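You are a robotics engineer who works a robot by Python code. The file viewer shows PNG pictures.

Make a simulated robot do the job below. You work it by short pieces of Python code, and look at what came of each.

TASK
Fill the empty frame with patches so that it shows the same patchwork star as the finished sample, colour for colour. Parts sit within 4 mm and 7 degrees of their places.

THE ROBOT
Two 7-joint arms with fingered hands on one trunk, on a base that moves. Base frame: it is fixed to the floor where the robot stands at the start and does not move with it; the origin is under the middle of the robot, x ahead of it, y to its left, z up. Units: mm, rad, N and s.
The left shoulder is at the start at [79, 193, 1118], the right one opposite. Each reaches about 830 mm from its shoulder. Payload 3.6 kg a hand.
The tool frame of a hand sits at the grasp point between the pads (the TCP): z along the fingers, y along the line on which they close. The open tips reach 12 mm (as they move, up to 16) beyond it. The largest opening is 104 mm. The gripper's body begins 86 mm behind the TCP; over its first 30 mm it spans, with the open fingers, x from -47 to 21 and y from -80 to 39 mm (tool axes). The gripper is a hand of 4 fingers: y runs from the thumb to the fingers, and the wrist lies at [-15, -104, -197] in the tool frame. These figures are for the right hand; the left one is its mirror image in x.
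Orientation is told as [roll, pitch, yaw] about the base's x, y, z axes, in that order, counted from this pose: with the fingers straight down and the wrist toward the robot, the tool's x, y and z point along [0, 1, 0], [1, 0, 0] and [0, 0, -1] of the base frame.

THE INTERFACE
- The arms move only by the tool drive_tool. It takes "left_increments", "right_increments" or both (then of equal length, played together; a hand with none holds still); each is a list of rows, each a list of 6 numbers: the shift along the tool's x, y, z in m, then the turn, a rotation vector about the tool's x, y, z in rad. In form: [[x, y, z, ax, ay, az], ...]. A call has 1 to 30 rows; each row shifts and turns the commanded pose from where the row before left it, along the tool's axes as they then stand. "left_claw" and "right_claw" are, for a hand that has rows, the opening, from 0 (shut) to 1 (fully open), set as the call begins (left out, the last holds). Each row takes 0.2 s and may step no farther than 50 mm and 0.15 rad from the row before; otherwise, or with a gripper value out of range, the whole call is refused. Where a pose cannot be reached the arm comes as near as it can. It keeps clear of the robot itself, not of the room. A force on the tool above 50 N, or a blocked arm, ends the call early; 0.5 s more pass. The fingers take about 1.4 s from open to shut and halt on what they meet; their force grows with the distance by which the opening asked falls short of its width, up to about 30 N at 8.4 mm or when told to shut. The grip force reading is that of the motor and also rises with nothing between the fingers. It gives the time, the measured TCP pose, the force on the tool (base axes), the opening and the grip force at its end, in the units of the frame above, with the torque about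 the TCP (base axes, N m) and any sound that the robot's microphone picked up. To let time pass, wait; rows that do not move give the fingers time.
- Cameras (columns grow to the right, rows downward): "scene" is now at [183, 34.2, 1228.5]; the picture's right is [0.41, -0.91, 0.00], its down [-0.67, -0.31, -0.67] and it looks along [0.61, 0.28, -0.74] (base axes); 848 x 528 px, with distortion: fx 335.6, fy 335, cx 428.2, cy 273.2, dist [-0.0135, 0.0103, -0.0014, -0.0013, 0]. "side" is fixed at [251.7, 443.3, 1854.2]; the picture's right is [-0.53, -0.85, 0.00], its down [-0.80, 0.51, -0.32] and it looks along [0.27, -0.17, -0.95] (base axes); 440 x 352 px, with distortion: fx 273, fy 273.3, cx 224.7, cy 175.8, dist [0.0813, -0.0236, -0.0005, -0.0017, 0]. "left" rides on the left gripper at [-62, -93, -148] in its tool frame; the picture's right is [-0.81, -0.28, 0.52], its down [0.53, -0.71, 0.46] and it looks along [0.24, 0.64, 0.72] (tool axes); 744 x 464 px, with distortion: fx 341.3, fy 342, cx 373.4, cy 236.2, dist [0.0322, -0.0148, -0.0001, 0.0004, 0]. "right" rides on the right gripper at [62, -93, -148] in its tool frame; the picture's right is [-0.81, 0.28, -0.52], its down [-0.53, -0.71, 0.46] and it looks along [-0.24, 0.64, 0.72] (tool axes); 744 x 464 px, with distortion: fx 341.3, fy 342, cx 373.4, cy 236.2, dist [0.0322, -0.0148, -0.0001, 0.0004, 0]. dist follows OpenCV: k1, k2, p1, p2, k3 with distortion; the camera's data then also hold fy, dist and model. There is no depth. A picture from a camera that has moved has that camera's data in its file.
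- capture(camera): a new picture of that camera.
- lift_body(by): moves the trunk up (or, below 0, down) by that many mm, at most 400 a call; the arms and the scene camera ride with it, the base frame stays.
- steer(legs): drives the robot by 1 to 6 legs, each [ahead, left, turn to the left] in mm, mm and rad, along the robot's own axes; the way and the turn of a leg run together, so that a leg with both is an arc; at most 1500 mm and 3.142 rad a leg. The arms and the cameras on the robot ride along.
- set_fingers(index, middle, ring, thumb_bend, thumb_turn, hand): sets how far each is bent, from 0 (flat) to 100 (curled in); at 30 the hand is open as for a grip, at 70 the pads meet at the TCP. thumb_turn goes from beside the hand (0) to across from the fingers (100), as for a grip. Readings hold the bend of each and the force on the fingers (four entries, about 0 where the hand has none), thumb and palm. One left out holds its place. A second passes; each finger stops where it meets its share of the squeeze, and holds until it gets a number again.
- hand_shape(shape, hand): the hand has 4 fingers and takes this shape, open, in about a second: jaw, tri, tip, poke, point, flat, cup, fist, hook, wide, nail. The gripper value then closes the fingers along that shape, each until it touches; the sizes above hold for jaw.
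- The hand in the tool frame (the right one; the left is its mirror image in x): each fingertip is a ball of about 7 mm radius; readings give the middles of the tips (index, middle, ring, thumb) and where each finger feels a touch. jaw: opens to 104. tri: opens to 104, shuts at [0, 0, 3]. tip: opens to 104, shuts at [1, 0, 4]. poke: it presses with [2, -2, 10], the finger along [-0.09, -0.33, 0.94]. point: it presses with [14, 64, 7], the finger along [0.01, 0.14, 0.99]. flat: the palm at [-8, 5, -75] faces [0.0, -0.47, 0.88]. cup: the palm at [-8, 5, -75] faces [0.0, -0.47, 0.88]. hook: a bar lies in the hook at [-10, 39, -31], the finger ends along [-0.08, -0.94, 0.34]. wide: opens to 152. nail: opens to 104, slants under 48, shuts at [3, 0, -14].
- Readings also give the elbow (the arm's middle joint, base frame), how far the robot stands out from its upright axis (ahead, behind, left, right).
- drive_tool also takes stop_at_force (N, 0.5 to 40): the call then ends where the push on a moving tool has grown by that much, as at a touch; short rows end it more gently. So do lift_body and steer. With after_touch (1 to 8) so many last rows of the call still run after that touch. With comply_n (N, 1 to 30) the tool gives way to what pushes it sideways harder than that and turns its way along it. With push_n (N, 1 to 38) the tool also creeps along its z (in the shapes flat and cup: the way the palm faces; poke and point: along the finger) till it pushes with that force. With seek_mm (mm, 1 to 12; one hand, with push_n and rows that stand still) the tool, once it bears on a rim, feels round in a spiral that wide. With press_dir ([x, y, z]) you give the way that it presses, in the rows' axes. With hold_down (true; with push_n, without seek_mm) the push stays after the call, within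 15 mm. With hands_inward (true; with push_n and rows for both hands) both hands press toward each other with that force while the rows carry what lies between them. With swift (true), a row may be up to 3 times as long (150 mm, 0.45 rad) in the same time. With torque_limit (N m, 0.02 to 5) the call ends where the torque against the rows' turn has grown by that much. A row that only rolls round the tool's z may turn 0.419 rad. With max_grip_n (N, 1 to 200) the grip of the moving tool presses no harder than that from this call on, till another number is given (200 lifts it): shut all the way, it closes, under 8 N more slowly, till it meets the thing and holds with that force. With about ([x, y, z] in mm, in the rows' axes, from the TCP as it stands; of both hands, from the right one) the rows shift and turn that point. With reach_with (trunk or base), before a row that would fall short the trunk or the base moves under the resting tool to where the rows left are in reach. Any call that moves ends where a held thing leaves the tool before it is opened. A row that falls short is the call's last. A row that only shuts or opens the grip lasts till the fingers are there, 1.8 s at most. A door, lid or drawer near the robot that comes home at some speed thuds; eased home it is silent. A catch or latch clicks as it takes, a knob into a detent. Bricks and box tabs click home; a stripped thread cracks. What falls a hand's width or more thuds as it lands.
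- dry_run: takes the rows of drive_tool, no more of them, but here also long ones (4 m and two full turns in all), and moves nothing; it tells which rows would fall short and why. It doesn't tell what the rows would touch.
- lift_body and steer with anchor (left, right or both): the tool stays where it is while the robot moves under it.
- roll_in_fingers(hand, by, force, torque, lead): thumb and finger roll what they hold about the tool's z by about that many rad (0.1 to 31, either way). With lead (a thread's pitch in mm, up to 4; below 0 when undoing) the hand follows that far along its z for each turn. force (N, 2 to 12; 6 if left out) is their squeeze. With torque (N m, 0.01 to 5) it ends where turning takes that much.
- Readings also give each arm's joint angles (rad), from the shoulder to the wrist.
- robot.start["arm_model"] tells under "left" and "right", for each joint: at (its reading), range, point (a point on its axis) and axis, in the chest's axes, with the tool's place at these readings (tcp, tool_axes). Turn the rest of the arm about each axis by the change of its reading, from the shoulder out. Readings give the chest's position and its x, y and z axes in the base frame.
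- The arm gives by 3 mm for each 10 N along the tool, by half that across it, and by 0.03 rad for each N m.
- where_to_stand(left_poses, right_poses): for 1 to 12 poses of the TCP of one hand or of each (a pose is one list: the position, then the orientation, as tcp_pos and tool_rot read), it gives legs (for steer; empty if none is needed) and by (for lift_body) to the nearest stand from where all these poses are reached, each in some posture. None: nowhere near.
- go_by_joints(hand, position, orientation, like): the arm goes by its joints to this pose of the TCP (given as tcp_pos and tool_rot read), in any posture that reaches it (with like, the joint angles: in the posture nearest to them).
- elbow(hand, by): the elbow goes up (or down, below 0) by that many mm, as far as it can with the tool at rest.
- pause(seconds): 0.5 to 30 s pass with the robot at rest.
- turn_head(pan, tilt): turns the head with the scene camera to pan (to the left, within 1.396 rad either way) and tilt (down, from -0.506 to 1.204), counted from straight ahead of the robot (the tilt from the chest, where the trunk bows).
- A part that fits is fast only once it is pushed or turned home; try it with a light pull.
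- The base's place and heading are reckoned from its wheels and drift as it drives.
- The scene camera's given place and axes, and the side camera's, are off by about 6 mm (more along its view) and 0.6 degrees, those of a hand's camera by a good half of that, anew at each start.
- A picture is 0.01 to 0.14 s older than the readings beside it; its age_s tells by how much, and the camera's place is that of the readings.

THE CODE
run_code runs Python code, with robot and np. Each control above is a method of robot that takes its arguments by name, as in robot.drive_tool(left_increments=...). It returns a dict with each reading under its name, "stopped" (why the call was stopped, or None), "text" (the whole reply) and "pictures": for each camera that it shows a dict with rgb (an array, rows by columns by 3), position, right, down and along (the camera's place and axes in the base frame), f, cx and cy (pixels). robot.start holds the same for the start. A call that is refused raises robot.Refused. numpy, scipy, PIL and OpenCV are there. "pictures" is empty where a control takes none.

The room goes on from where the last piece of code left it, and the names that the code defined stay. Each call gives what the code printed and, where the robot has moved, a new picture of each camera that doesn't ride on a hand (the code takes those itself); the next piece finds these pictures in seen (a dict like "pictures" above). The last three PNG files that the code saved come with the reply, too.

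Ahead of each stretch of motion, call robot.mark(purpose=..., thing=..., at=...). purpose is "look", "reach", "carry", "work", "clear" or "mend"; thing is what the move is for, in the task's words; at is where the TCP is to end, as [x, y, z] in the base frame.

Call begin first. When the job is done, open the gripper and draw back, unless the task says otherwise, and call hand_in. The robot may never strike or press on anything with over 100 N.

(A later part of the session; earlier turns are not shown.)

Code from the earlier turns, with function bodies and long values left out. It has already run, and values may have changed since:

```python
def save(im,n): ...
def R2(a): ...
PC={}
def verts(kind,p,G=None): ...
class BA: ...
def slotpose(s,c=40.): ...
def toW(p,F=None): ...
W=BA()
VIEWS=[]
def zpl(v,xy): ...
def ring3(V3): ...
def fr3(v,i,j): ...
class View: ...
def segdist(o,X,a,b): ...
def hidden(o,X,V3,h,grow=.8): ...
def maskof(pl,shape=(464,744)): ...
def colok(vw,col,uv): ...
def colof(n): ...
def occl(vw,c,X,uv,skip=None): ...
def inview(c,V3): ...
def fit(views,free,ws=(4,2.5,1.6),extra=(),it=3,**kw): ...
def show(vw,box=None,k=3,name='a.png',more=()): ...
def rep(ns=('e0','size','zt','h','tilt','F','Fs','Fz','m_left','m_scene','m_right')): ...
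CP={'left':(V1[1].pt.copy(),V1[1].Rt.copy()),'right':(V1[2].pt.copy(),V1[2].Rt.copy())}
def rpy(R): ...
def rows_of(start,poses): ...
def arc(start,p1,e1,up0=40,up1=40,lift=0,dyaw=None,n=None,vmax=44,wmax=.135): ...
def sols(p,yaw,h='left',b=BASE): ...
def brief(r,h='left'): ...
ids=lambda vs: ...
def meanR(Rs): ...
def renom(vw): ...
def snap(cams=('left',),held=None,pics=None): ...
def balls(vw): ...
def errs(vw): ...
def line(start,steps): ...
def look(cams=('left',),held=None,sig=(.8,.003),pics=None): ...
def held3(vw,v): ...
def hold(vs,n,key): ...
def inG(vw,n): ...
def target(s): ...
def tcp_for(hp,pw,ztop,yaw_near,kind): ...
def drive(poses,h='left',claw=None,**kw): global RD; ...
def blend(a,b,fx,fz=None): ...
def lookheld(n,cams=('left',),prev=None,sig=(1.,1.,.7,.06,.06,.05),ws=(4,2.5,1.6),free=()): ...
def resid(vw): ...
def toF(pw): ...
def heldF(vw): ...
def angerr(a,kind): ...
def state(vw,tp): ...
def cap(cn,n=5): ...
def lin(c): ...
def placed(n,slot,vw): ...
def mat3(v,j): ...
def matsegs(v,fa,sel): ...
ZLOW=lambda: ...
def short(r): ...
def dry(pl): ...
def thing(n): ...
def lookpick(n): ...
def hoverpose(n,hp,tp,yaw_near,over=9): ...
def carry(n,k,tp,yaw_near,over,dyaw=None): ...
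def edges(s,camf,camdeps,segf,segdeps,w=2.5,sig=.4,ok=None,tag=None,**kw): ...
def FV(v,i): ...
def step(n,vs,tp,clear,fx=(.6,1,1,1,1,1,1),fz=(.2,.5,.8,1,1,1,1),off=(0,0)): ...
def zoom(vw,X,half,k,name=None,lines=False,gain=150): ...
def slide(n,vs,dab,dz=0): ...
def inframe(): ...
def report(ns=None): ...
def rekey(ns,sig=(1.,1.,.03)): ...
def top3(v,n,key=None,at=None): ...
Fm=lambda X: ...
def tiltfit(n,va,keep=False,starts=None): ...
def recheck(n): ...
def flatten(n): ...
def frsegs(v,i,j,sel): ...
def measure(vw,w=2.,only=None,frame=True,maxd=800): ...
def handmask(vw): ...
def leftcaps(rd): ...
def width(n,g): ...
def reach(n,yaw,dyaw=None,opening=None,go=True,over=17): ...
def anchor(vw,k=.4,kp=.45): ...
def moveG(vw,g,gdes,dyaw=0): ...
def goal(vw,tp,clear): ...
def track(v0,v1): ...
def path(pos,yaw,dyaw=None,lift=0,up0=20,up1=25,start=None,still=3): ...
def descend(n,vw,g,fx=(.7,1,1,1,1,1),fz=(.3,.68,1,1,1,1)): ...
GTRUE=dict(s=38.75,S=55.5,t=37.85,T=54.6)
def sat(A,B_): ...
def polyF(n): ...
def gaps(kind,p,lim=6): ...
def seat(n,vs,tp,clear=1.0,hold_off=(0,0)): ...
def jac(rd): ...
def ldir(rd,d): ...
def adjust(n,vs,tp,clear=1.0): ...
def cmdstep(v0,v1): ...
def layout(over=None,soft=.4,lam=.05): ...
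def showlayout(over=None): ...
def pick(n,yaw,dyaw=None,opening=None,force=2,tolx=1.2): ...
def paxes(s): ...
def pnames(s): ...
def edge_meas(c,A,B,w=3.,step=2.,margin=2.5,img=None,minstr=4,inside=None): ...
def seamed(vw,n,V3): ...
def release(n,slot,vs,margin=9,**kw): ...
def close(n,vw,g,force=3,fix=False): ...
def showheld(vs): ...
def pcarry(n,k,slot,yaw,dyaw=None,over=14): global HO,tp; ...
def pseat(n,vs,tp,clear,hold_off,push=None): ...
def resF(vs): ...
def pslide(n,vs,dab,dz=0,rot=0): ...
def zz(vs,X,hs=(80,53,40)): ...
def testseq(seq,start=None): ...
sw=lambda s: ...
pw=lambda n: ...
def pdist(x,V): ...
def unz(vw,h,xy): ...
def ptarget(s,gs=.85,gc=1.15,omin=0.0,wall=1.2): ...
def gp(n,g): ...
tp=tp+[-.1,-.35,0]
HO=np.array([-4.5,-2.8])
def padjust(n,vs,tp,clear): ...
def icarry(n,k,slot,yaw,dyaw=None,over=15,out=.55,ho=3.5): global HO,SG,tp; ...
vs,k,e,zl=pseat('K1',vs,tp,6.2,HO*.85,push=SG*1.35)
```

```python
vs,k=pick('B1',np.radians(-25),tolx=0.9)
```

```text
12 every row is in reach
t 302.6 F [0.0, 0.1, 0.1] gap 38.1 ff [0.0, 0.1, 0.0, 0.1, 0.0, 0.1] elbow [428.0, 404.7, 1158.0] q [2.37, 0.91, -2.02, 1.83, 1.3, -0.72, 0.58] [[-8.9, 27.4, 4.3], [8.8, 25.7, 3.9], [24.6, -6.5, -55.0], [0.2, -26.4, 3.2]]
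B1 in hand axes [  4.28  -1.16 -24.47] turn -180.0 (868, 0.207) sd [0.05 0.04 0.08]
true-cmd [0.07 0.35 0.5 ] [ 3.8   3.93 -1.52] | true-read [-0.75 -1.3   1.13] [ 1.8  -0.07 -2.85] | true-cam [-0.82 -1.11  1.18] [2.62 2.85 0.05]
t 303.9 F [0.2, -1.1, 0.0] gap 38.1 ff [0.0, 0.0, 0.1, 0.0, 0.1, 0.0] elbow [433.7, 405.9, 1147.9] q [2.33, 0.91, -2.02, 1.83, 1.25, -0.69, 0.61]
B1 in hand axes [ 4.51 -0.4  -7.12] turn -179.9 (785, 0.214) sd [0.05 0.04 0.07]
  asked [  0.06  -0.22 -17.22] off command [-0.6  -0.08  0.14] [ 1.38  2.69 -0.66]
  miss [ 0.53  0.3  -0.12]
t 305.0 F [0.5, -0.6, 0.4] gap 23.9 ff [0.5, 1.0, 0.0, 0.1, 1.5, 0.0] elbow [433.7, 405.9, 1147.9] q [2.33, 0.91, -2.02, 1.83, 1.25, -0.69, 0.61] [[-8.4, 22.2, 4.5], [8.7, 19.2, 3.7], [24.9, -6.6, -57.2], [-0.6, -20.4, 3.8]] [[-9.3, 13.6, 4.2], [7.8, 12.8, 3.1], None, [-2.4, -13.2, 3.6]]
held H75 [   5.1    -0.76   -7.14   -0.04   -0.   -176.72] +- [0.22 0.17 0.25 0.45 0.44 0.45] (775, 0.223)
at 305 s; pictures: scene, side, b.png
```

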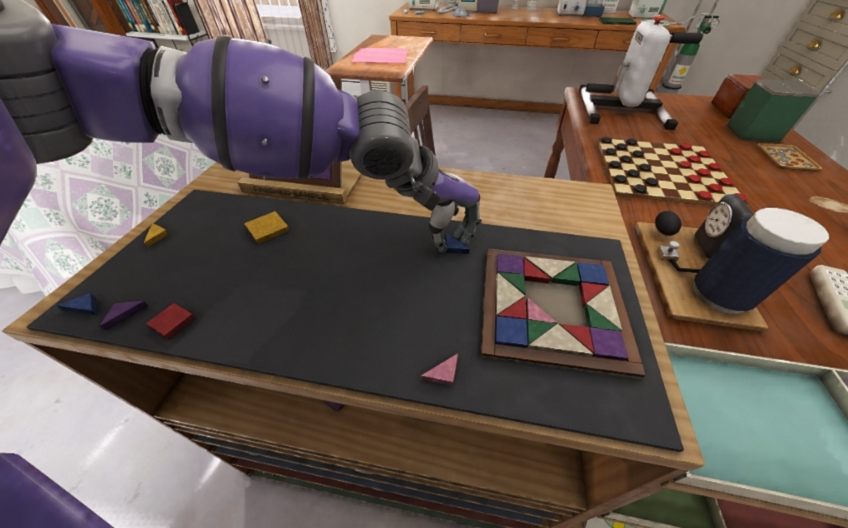

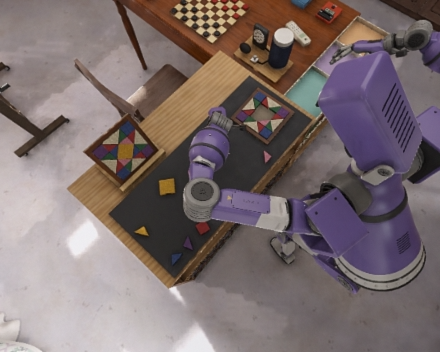

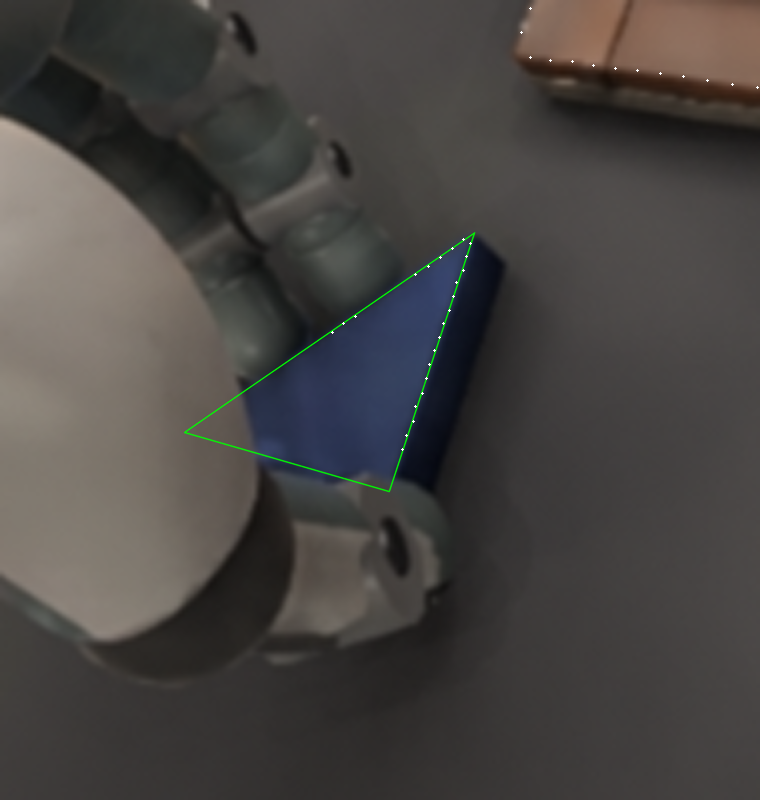

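```python
vs,k=icarry('B1',k,'iFL',-116,ho=4.5)
```

```text
target gaps {'cF': 2.38, 'cL': 2.17, 'gL': 0.27, 'gF': 2.05, 'iNL': 3.96, 'rF': -1.86, 'rL': 1.55, 'sFL': 1.86} held off {'cL': 5.84, 'gL': 4.77, 'gF': 4.94, 'iNL': 1.54, 'rF': 2.64, 'rL': 5.68}
19 every row is in reach
t 309.1 F [-0.7, 0.3, -0.5] gap 24.5 ff [0.7, 0.8, 0.0, 0.0, 1.3, 0.0] elbow [528.8, 268.2, 1103.3] q [2.09, 0.38, -1.62, 1.14, 2.22, -1.4, -1.46] [[-9.3, 14.9, 4.1], [8.1, 13.1, 3.7], None, [-2.1, -13.5, 4.2]]
held H76 [   5.58   -1.1    -7.06    1.68    0.12 -176.29] +- [0.16 0.27 0.21 0.6  1.42 0.55] (1578, 0.149)
off target -3.46 -4.56 mm 0.87 deg; top 24.03, tips 15.63 over the rim; tilt [-1.15  1.43]
at 309 s; pictures: scene, side, b.png, a.png
```

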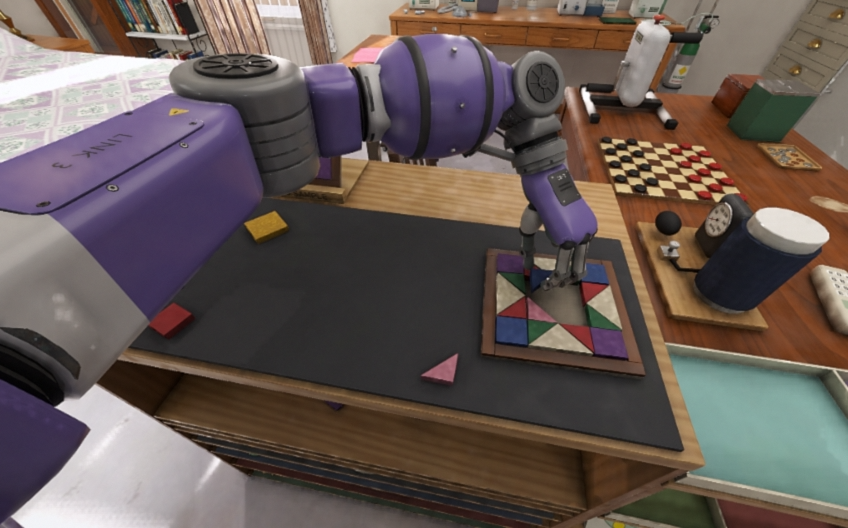

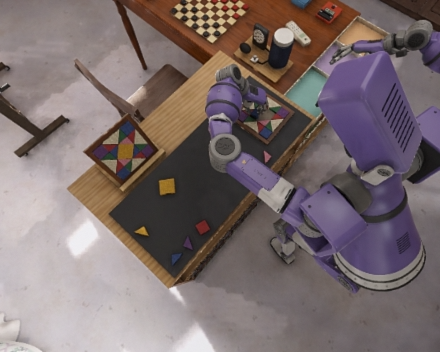

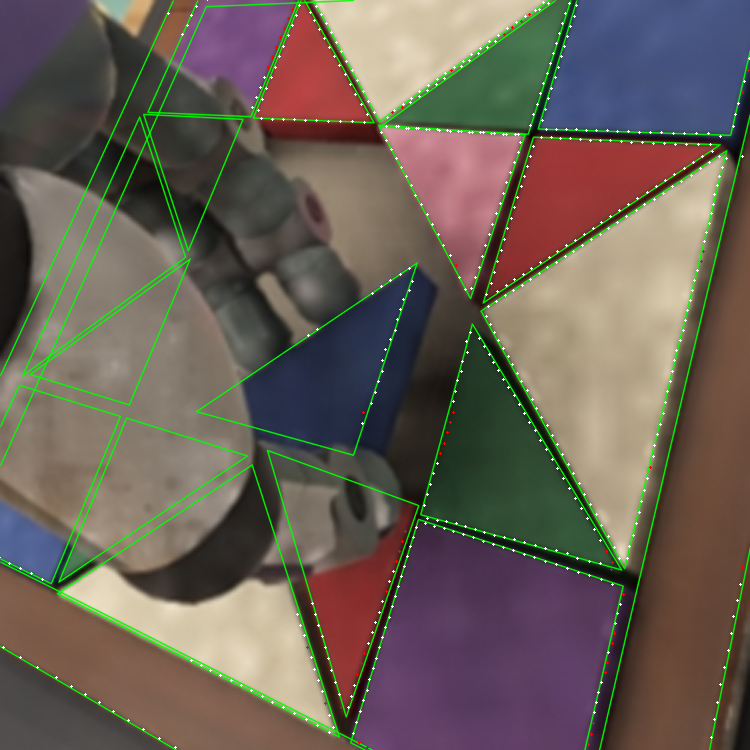

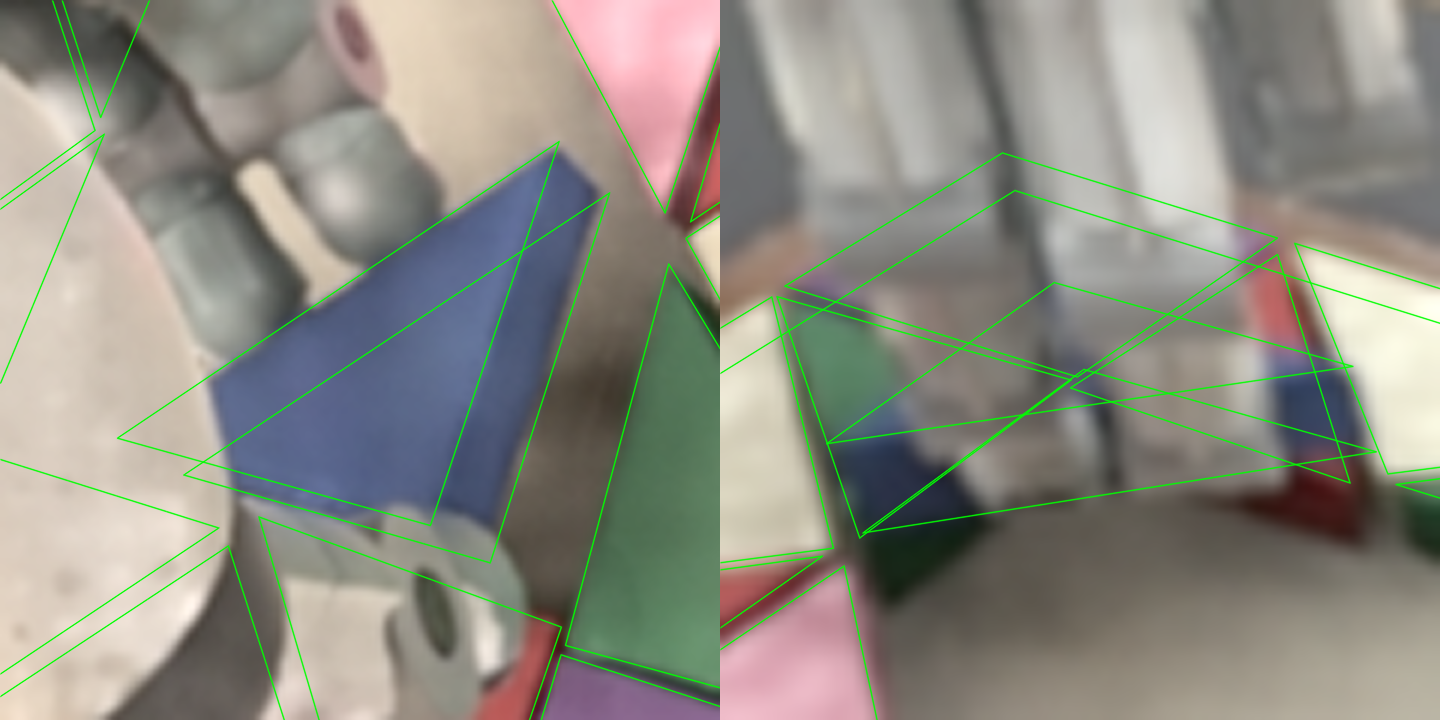

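```python
def pseat(n,vs,tp,clear,hold_off,push=None):
    tg=goal(vs[0],tp,clear);a=CP['left'];Rf=R2(W.v['F'][2]);sh=lambda d:(np.r_[tg[0][:2]+Rf@np.array(d,float),tg[0][2]],tg[1]);dz=a[0][2]-tg[0][2]
    pl=blend(a,sh(hold_off),*(([.8,1,1],[.3,.75,1]) if dz>6 else ([1,1],[.5,1])))
    if push is not None: pl+=[sh((np.array(hold_off)+push)/2)]+[sh(push)]*3
    pl+=[tg]
    r=drive(pl+[pl[-1]]*3);print(short(r),r.get('left_touch'))
    V=verts(PC[n]['kind'],tp,GTRUE);near=[m for m in inframe() if sat(V,polyF(m))<2.5];ks=rekey(near,(1.,1.,.025))
    v2,k=lookheld(n,('left','right','scene'),free=ks,ws=(5,3.5,2.5,1.6));track(vs[0],v2[0]);print('NOW ',end='');e,zl=state(v2[0],tp);anchor(v2[0]);report(near)
    print('gaps',gaps(PC[n]['kind'],heldF(v2[0])[0]));showheld(v2);return v2,k,e,zl
HO=np.array([-4.3,-5.3]);print(gaps('t',tp+np.r_[HO,0]))
vs,k,e,zl=pseat('B1',vs,tp,6.4,HO,push=np.array([1.5,1.2]))
show(vs[0],(270,170,520,420),3,'b.png')
```

```text
{'gL': 5.57, 'gF': 4.74, 'iNL': 2.25, 'rF': 2.44}
off target -3.46 -4.56 mm 0.87 deg; top 24.03, tips 15.63 over the rim; tilt [-1.15  1.43]
STOPPED stopped in row 10 (left hand): the held thing left the tool; the commanded pose is now the measured one
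t 311.4 F [0.8, -0.4, 0.6] gap 15.3 ff [0.0, 0.1, 0.1, 0.2, 0.2, 0.0] elbow [530.4, 265.7, 1103.0] q [2.07, 0.38, -1.64, 1.11, 2.22, -1.4, -1.5] None
held H77 [   6.08   -0.59   -6.82    2.63    3.11 -179.29] +- [0.82 0.82 0.65 2.99 2.99 2.  ] (1521, 0.133)
  asked [  1.94   5.31 -10.44] off command [0.77 0.15 1.49] [ 1.54 -1.06 -0.57]
NOW off target -0.12 -0.93 mm -2.95 deg; top 14.97, tips 6.34 over the rim; tilt [-4.03  0.24]
C1 cF off 1.00 0.07 mm 0.1 deg | C4 cL off 0.07 0.60 mm 0.0 deg | G3 gL off 0.94 0.84 mm 1.3 deg | G4 gF off -0.25 0.15 mm 0.4 deg | R1 rF off 0.98 0.84 mm 0.3 deg | R4 rL off -0.39 0.40 mm -0.0 deg | Ps1 sFL off 0.56 1.23 mm -0.0 deg | 
gaps {'cF': 3.55, 'cL': 2.7, 'gL': 0.8, 'gF': 1.98, 'iNL': 4.69, 'rF': 1.29, 'rL': 2.64, 'sFL': 3.66}
at 312 s; pictures: scene, side, a.png, b.png
```

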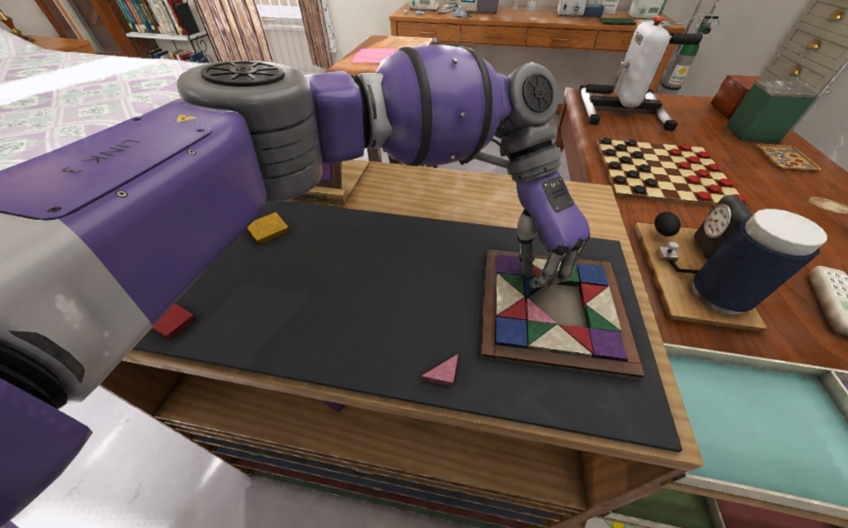

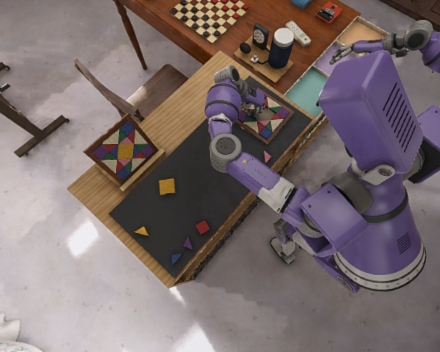

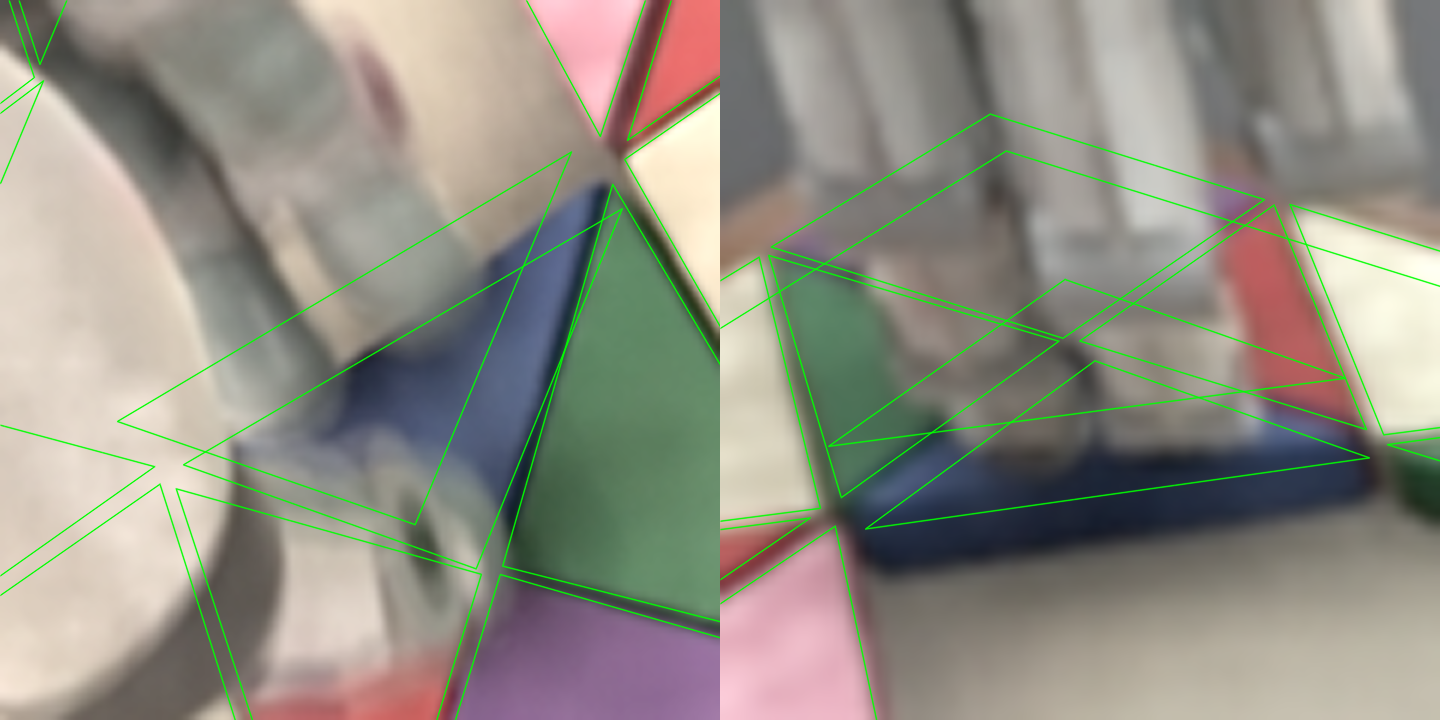

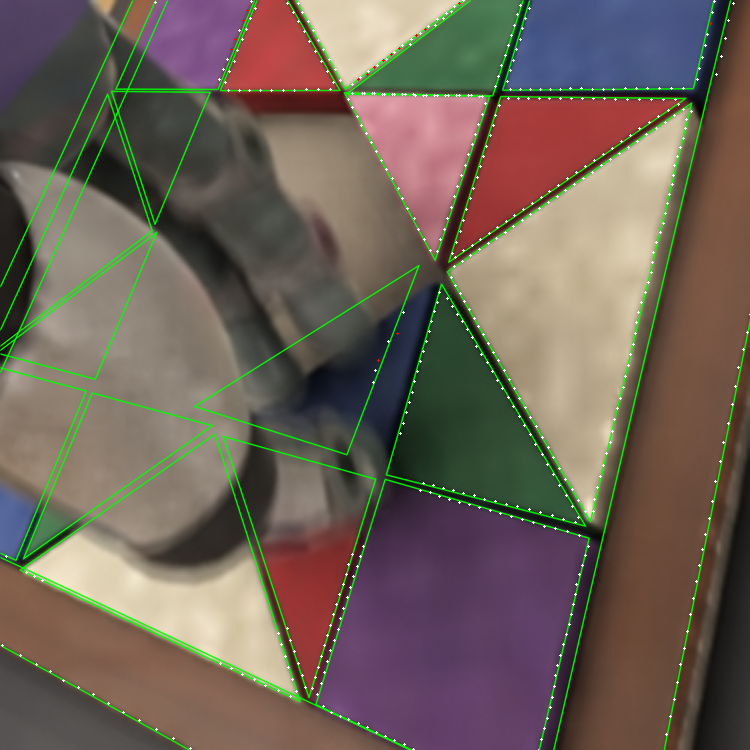

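```python
n='B1';key=n+'@%d'%len(VIEWS);p=slotpose('iFL')+[.8,.8,0];W.par(key,toW(p,W.v['F']),[3,3,.1]);PC[n].update(key=key,at='frame',slot='iFL',rel=p)
robot.mark(purpose='clear',thing=thing(n),at=[float(x) for x in CP['left'][0]+[0,0,24]])
r=drive(line(CP['left'],[[0,0,4],[0,0,9],[0,0,11]]));print(short(r))
def after(n):
    V=polyF(n);near=[m for m in inframe() if m!=n and sat(V,polyF(m))<5];ks=rekey(near,(.6,.6,.02))
    va=look(('left','right','scene'));fit(va,ids(va),ws=(6,4),only=[m for m in PC if m!=n],it=2);print(fit(va,ids(va)+[PC[n]['key']]+ks,ws=(4,2.5,1.6)));report(near+[n])
    X=top3(W.v,n).mean(0)
    save(np.vstack([np.hstack([zoom(va[0],X,56,5,lines=l,gain=210),zoom(va[1],X,35,8,gain=210,lines=l),zoom(va[2],X,35,8,gain=170,lines=l)]) for l in (False,True)]),'a.png');anchor(va[0]);return va
va=after(n)
```

```text
t 312.8 F [-0.3, 0.5, -0.1] gap 0.0 ff [0.0, 0.0, 0.0, 0.0, 0.1, 0.0] elbow [528.2, 270.9, 1113.8] q [2.11, 0.38, -1.61, 1.13, 2.22, -1.43, -1.47]
(1546, 0.127)
C1 cF off 0.93 -0.17 mm 0.0 deg | C4 cL off 0.10 0.38 mm -0.0 deg | G3 gL off 0.70 0.61 mm 0.7 deg | G4 gF off -0.35 0.15 mm 0.7 deg | K1 iNL off -0.75 -1.03 mm -0.9 deg | R1 rF off 1.43 0.71 mm 0.7 deg | R4 rL off -0.46 0.30 mm -0.1 deg | Ps1 sFL off 0.60 0.98 mm 0.0 deg | B1 iFL off 1.03 0.45 mm 1.8 deg |
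at 314 s; pictures: scene, side, a.png
```

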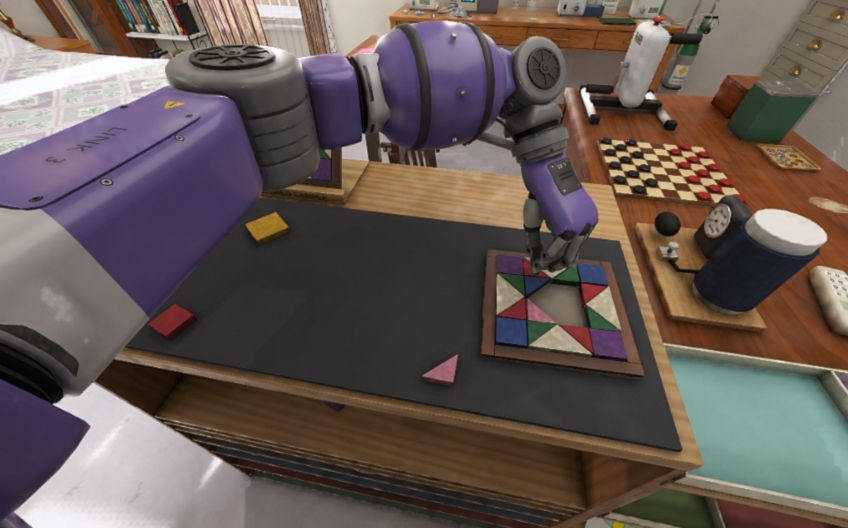

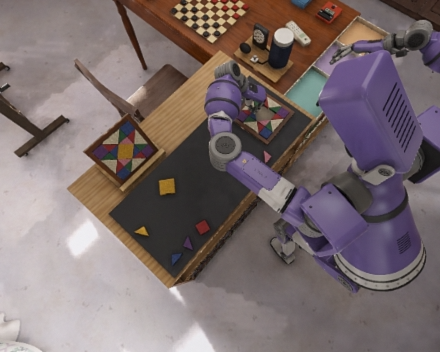

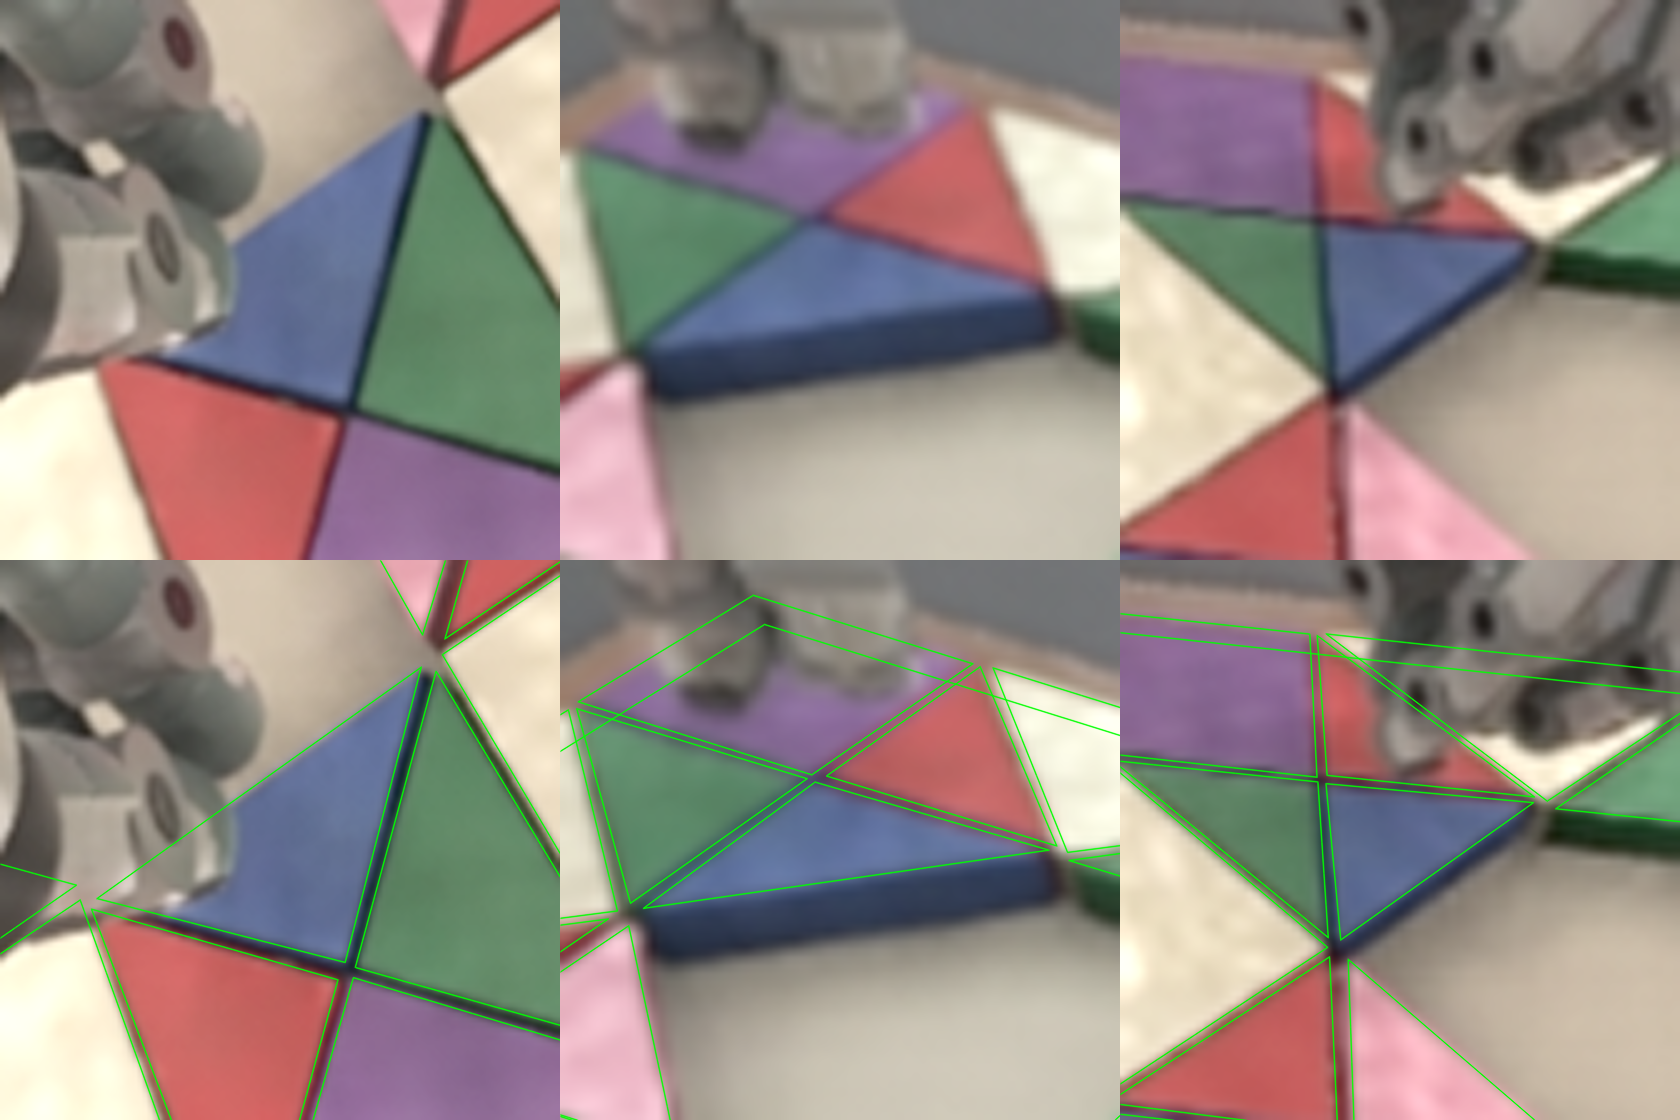

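```python
vs,k=pick('K2',np.radians(-119))
```

```text
12 every row is in reach
t 318.8 F [1.1, -0.4, 0.0] gap 32.4 ff [0.1, 0.1, 0.0, 0.0, 0.0, 0.0] elbow [433.2, 408.0, 1112.8] q [2.13, 0.92, -1.71, 2.08, 2.09, -1.13, -1.14] [[-8.5, 22.9, 4.2], [8.3, 23.9, 4.3], [24.7, -7.4, -54.5], [0.3, -24.3, 3.1]]
K2 in hand axes [  1.21  -0.78 -23.74] turn -0.4 (289, 0.142) sd [0.08 0.21 0.23]
true-cmd [ 1.62  1.43 -0.26] [ 1.9  -1.41  0.72] | true-read [1.33 0.87 0.3 ] [0.9  0.59 1.53] | true-cam [ 1.11 -0.37 -0.25] [4.09 2.99 3.  ]
t 320.1 F [0.3, 0.1, -0.1] gap 32.4 ff [0.0, 0.1, 0.0, 0.0, 0.0, 0.0] elbow [433.4, 403.9, 1106.8] q [2.09, 0.92, -1.72, 2.08, 2.06, -1.1, -1.15]
K2 in hand axes [-0.58  0.77 -7.9 ] turn -0.2 (253, 0.104) sd [0.07 0.22 0.22]
  asked [ -1.01  -0.69 -16.88] off command [-0.36  0.41  0.91] [-0.52 -3.18 -1.06]
  miss [ 0.4   0.57 -0.9 ]
t 321.0 F [0.9, -0.7, 0.5] gap 32.4 ff [0.0, 0.1, 0.1, 0.1, 0.1, 0.0] elbow [433.4, 403.9, 1106.8] q [2.09, 0.92, -1.72, 2.09, 2.05, -1.1, -1.15]
K2 in hand axes [-1.41  1.27 -6.96] turn -0.5 (250, 0.117) sd [0.07 0.23 0.22]
  asked [ 0.09 -0.43 -0.41] off command [-1.15  0.2  -0.04] [-0.2  -1.88 -0.54]
  miss [-0.43  1.07  0.04]
t 322.1 F [-0.3, 1.3, 0.4] gap 18.1 ff [0.5, 1.5, 0.0, 0.1, 2.0, 0.0] elbow [433.4, 403.9, 1106.8] q [2.09, 0.92, -1.72, 2.09, 2.05, -1.1, -1.15] [[-8.8, 18.1, 2.7], [8.9, 16.5, 4.3], [24.9, -6.9, -55.1], [-0.9, -17.0, 3.0]] [[-3.8, 13.3, 3.2], [5.3, 11.7, 4.4], None, [-1.3, -9.2, 2.4]]
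held H78 [-0.59  0.01 -6.85  0.38 -0.24 -2.18] +- [0.2  0.13 0.24 0.42 0.44 0.42] (234, 0.1)
at 322 s; pictures: scene, side, b.png
```

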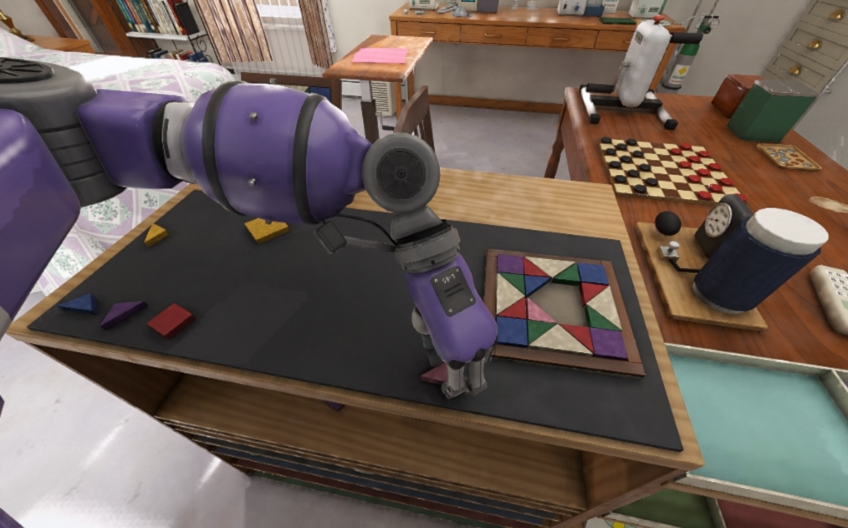

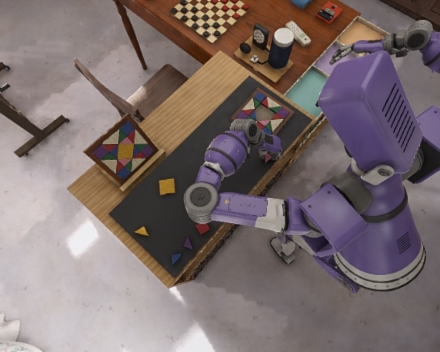

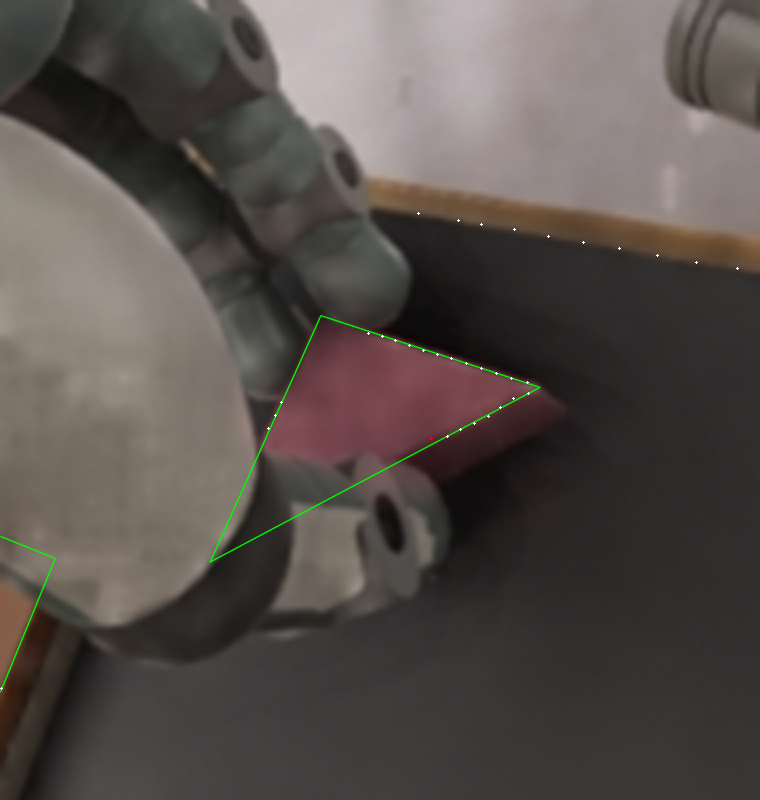

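```python
vs,k=icarry('K2',k,'iFR',-26,ho=3.8,out=.7)
```

```text
target gaps {'cF': 2.72, 'cR': 3.1, 'gR': 1.95, 'gF': 0.09, 'iFL': 3.97, 'rF': 2.54, 'rR': -0.11, 'sFR': 1.19} held off {'cF': 5.68, 'cR': 5.52, 'gR': 5.4, 'gF': 3.88, 'iFL': 3.8, 'rR': 3.69, 'sFR': 5.01}
20 every row is in reach
t 326.3 F [-0.3, 0.2, 0.5] gap 16.4 ff [0.5, 1.6, 0.0, 0.0, 2.1, 0.0] elbow [521.1, 288.0, 1157.6] q [2.27, 0.44, -1.87, 1.81, 1.05, -0.95, 1.13] [[-4.2, 13.1, 4.2], [5.1, 12.2, 4.0], None, [-0.7, -10.3, 3.3]]
held H79 [-0.04  0.18 -7.02  0.06  0.87 -2.07] +- [0.22 0.16 0.24 0.64 1.28 0.53] (1508, 0.142)
off target -4.60 1.44 mm -0.16 deg; top 22.72, tips 14.30 over the rim; tilt [ 0.68 -0.84]
at 326 s; pictures: scene, side, b.png, a.png
```

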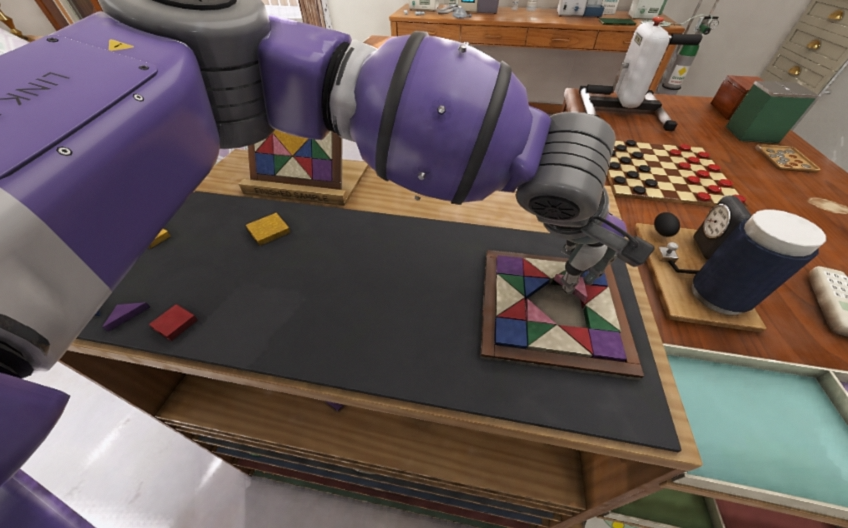

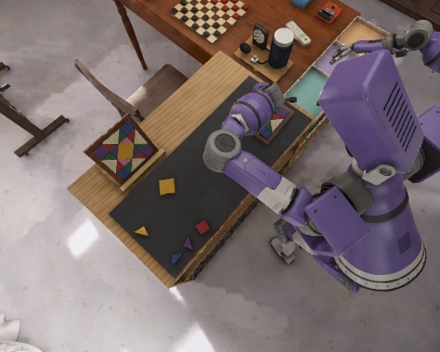

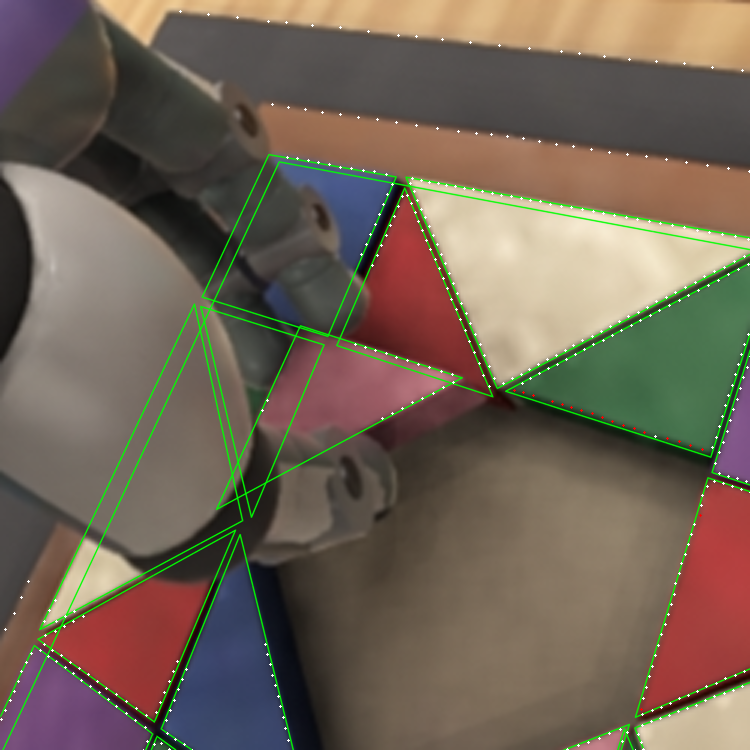

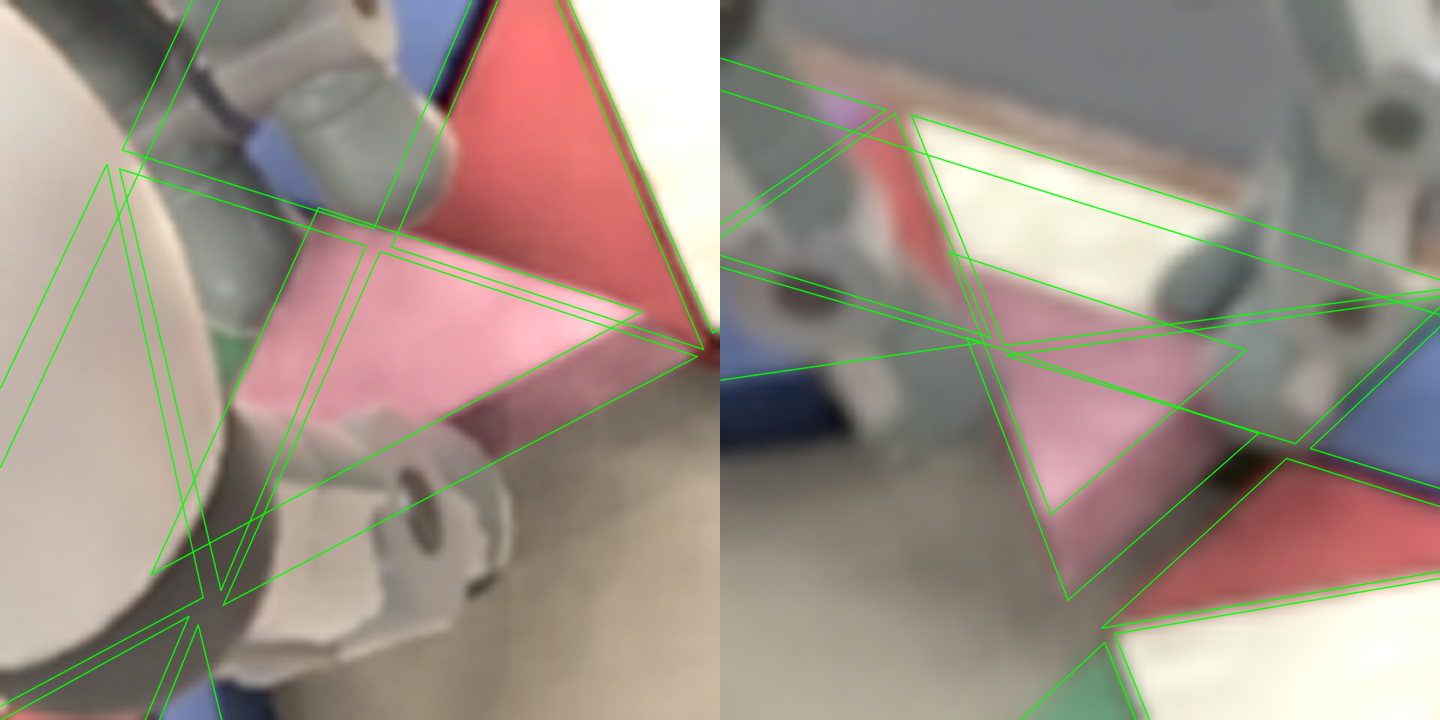

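```python
vs,k,e,zl=pseat('K2',vs,tp,6.6,HO*.9,push=SG*1.05)
show(vs[0],(270,170,520,420),3,'b.png')
```

```text
off target -4.60 1.44 mm -0.16 deg; top 22.72, tips 14.30 over the rim; tilt [ 0.68 -0.84]
t 328.6 F [0.2, 0.0, 0.5] gap 16.4 ff [0.6, 1.5, 0.0, 0.0, 2.0, 0.0] elbow [524.0, 283.8, 1149.3] q [2.25, 0.43, -1.87, 1.78, 1.04, -0.94, 1.12] [[-5.1, 13.0, 4.0], [4.3, 12.0, 4.2], None, [-1.1, -10.1, 4.8]]
held H80 [-0.01  0.18 -7.05 -0.14  1.06 -2.09] +- [0.23 0.16 0.26 0.69 1.34 0.54] (1488, 0.141)
  asked [ 4.51 -1.24 -8.08] off command [-0.02 -1.19 -0.15] [ 0.17  3.03 -3.85]
NOW off target -0.38 -1.14 mm -0.24 deg; top 14.84, tips 6.45 over the rim; tilt [ 1.02 -0.83]
G2 gR off -0.81 -1.31 mm -0.2 deg | G4 gF off -0.35 0.15 mm 0.7 deg | R3 rR off -1.04 -0.27 mm 0.1 deg | Bs2 sFR off 0.29 -0.71 mm -0.1 deg | 
gaps {'cF': 3.75, 'cR': 2.06, 'gR': 1.97, 'gF': 0.38, 'iFL': 5.02, 'rF': 2.83, 'rR': -0.21, 'sFR': 1.39}
at 329 s; pictures: scene, side, a.png, b.png
```

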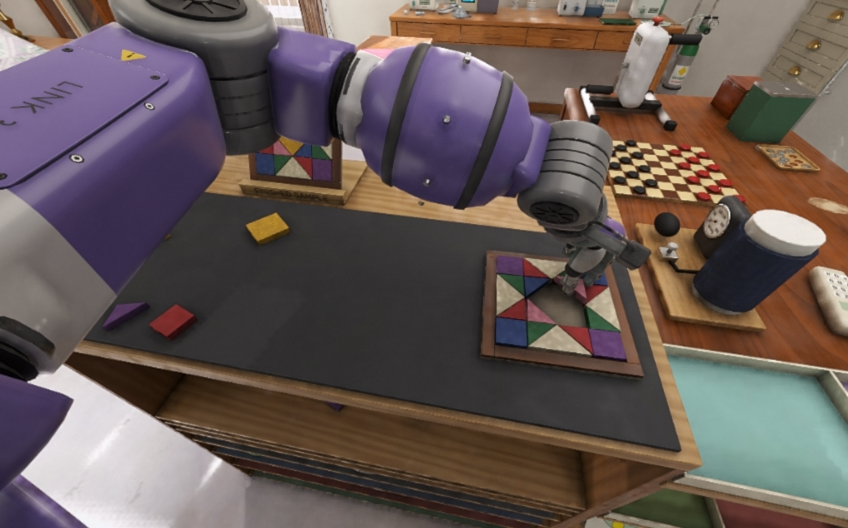

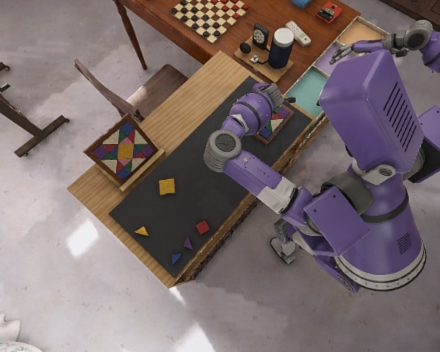

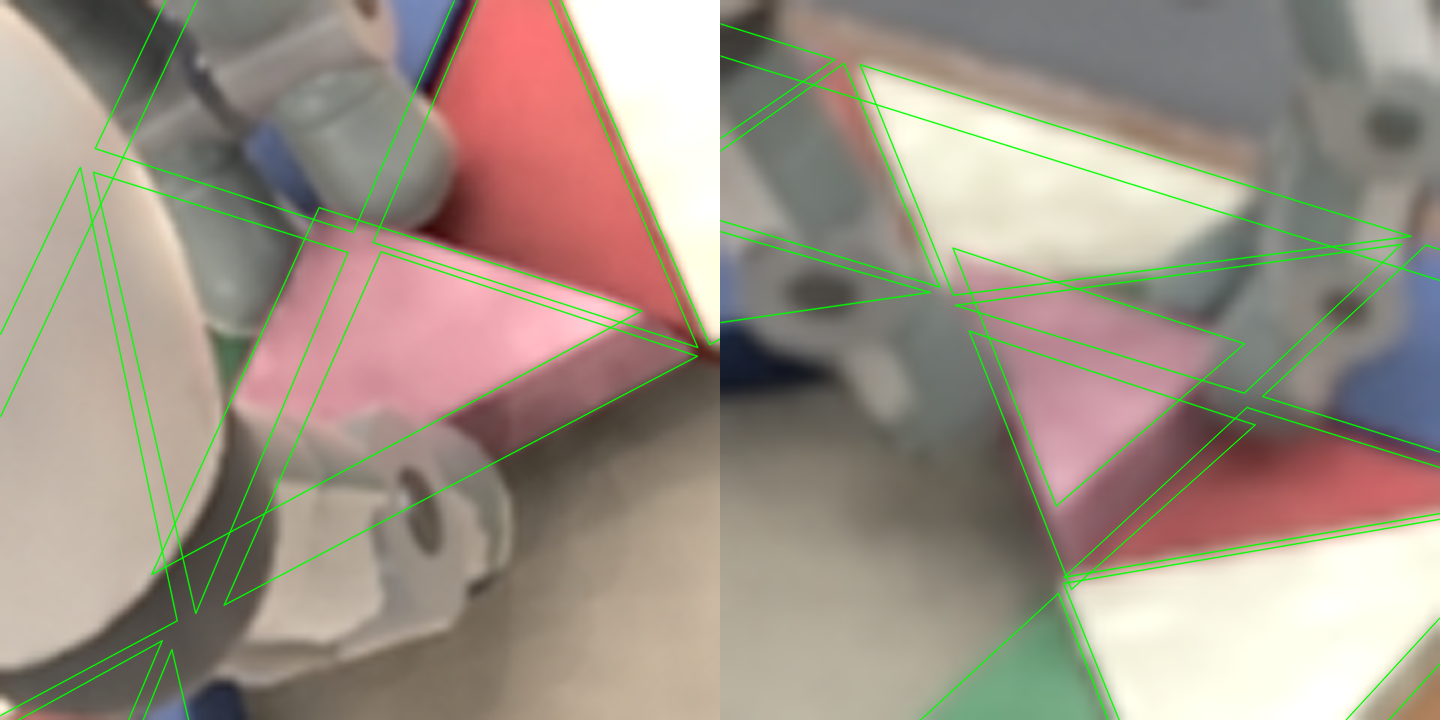

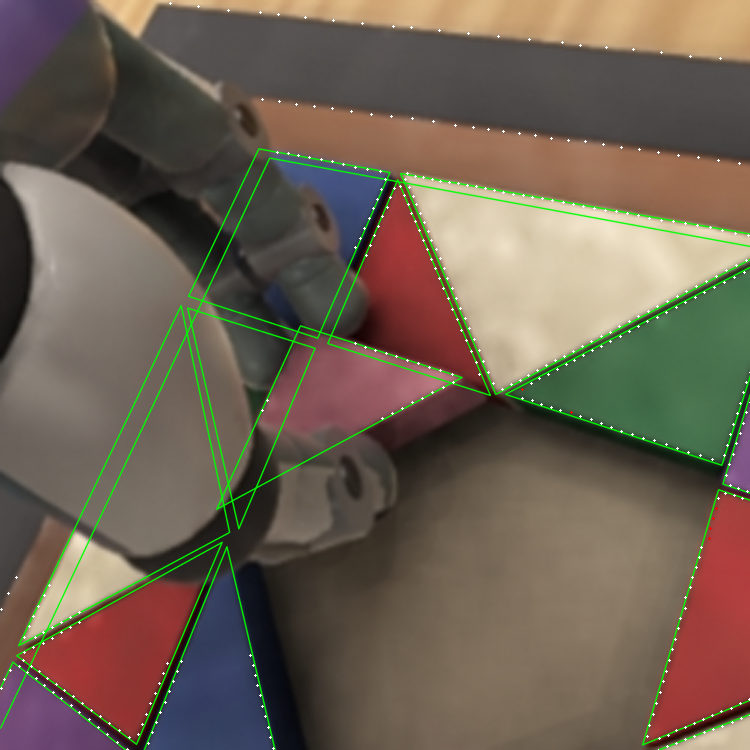

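```python
va=release('K2','iFR',vs)
```

```text
t 330.9 F [0.7, 0.6, -0.2] gap 28.9 ff [0.1, 0.0, 0.0, 0.0, 0.0, 0.0] elbow [522.6, 286.5, 1162.0] q [2.29, 0.44, -1.84, 1.79, 1.1, -0.97, 1.09]
(1543, 0.109)
drop moved it [ 0.94 -0.14] hand axes [0.79 0.54] 0.4 deg sd [0.09 0.08 0.28]
C1 cF off 0.86 -0.19 mm 0.2 deg | C3 cR off -0.33 -0.84 mm 0.0 deg | G2 gR off -0.61 -0.97 mm -0.0 deg | G4 gF off 0.05 0.08 mm 0.2 deg | B1 iFL off 1.12 0.75 mm 1.9 deg | R1 rF off 1.87 0.88 mm 1.0 deg | R3 rR off -0.69 -0.31 mm 0.1 deg | Bs2 sFR off 0.57 -0.72 mm -0.2 deg | K2 iFR off 1.26 -1.98 mm 0.1 deg |
at 331 s; pictures: scene, side, a.png
```

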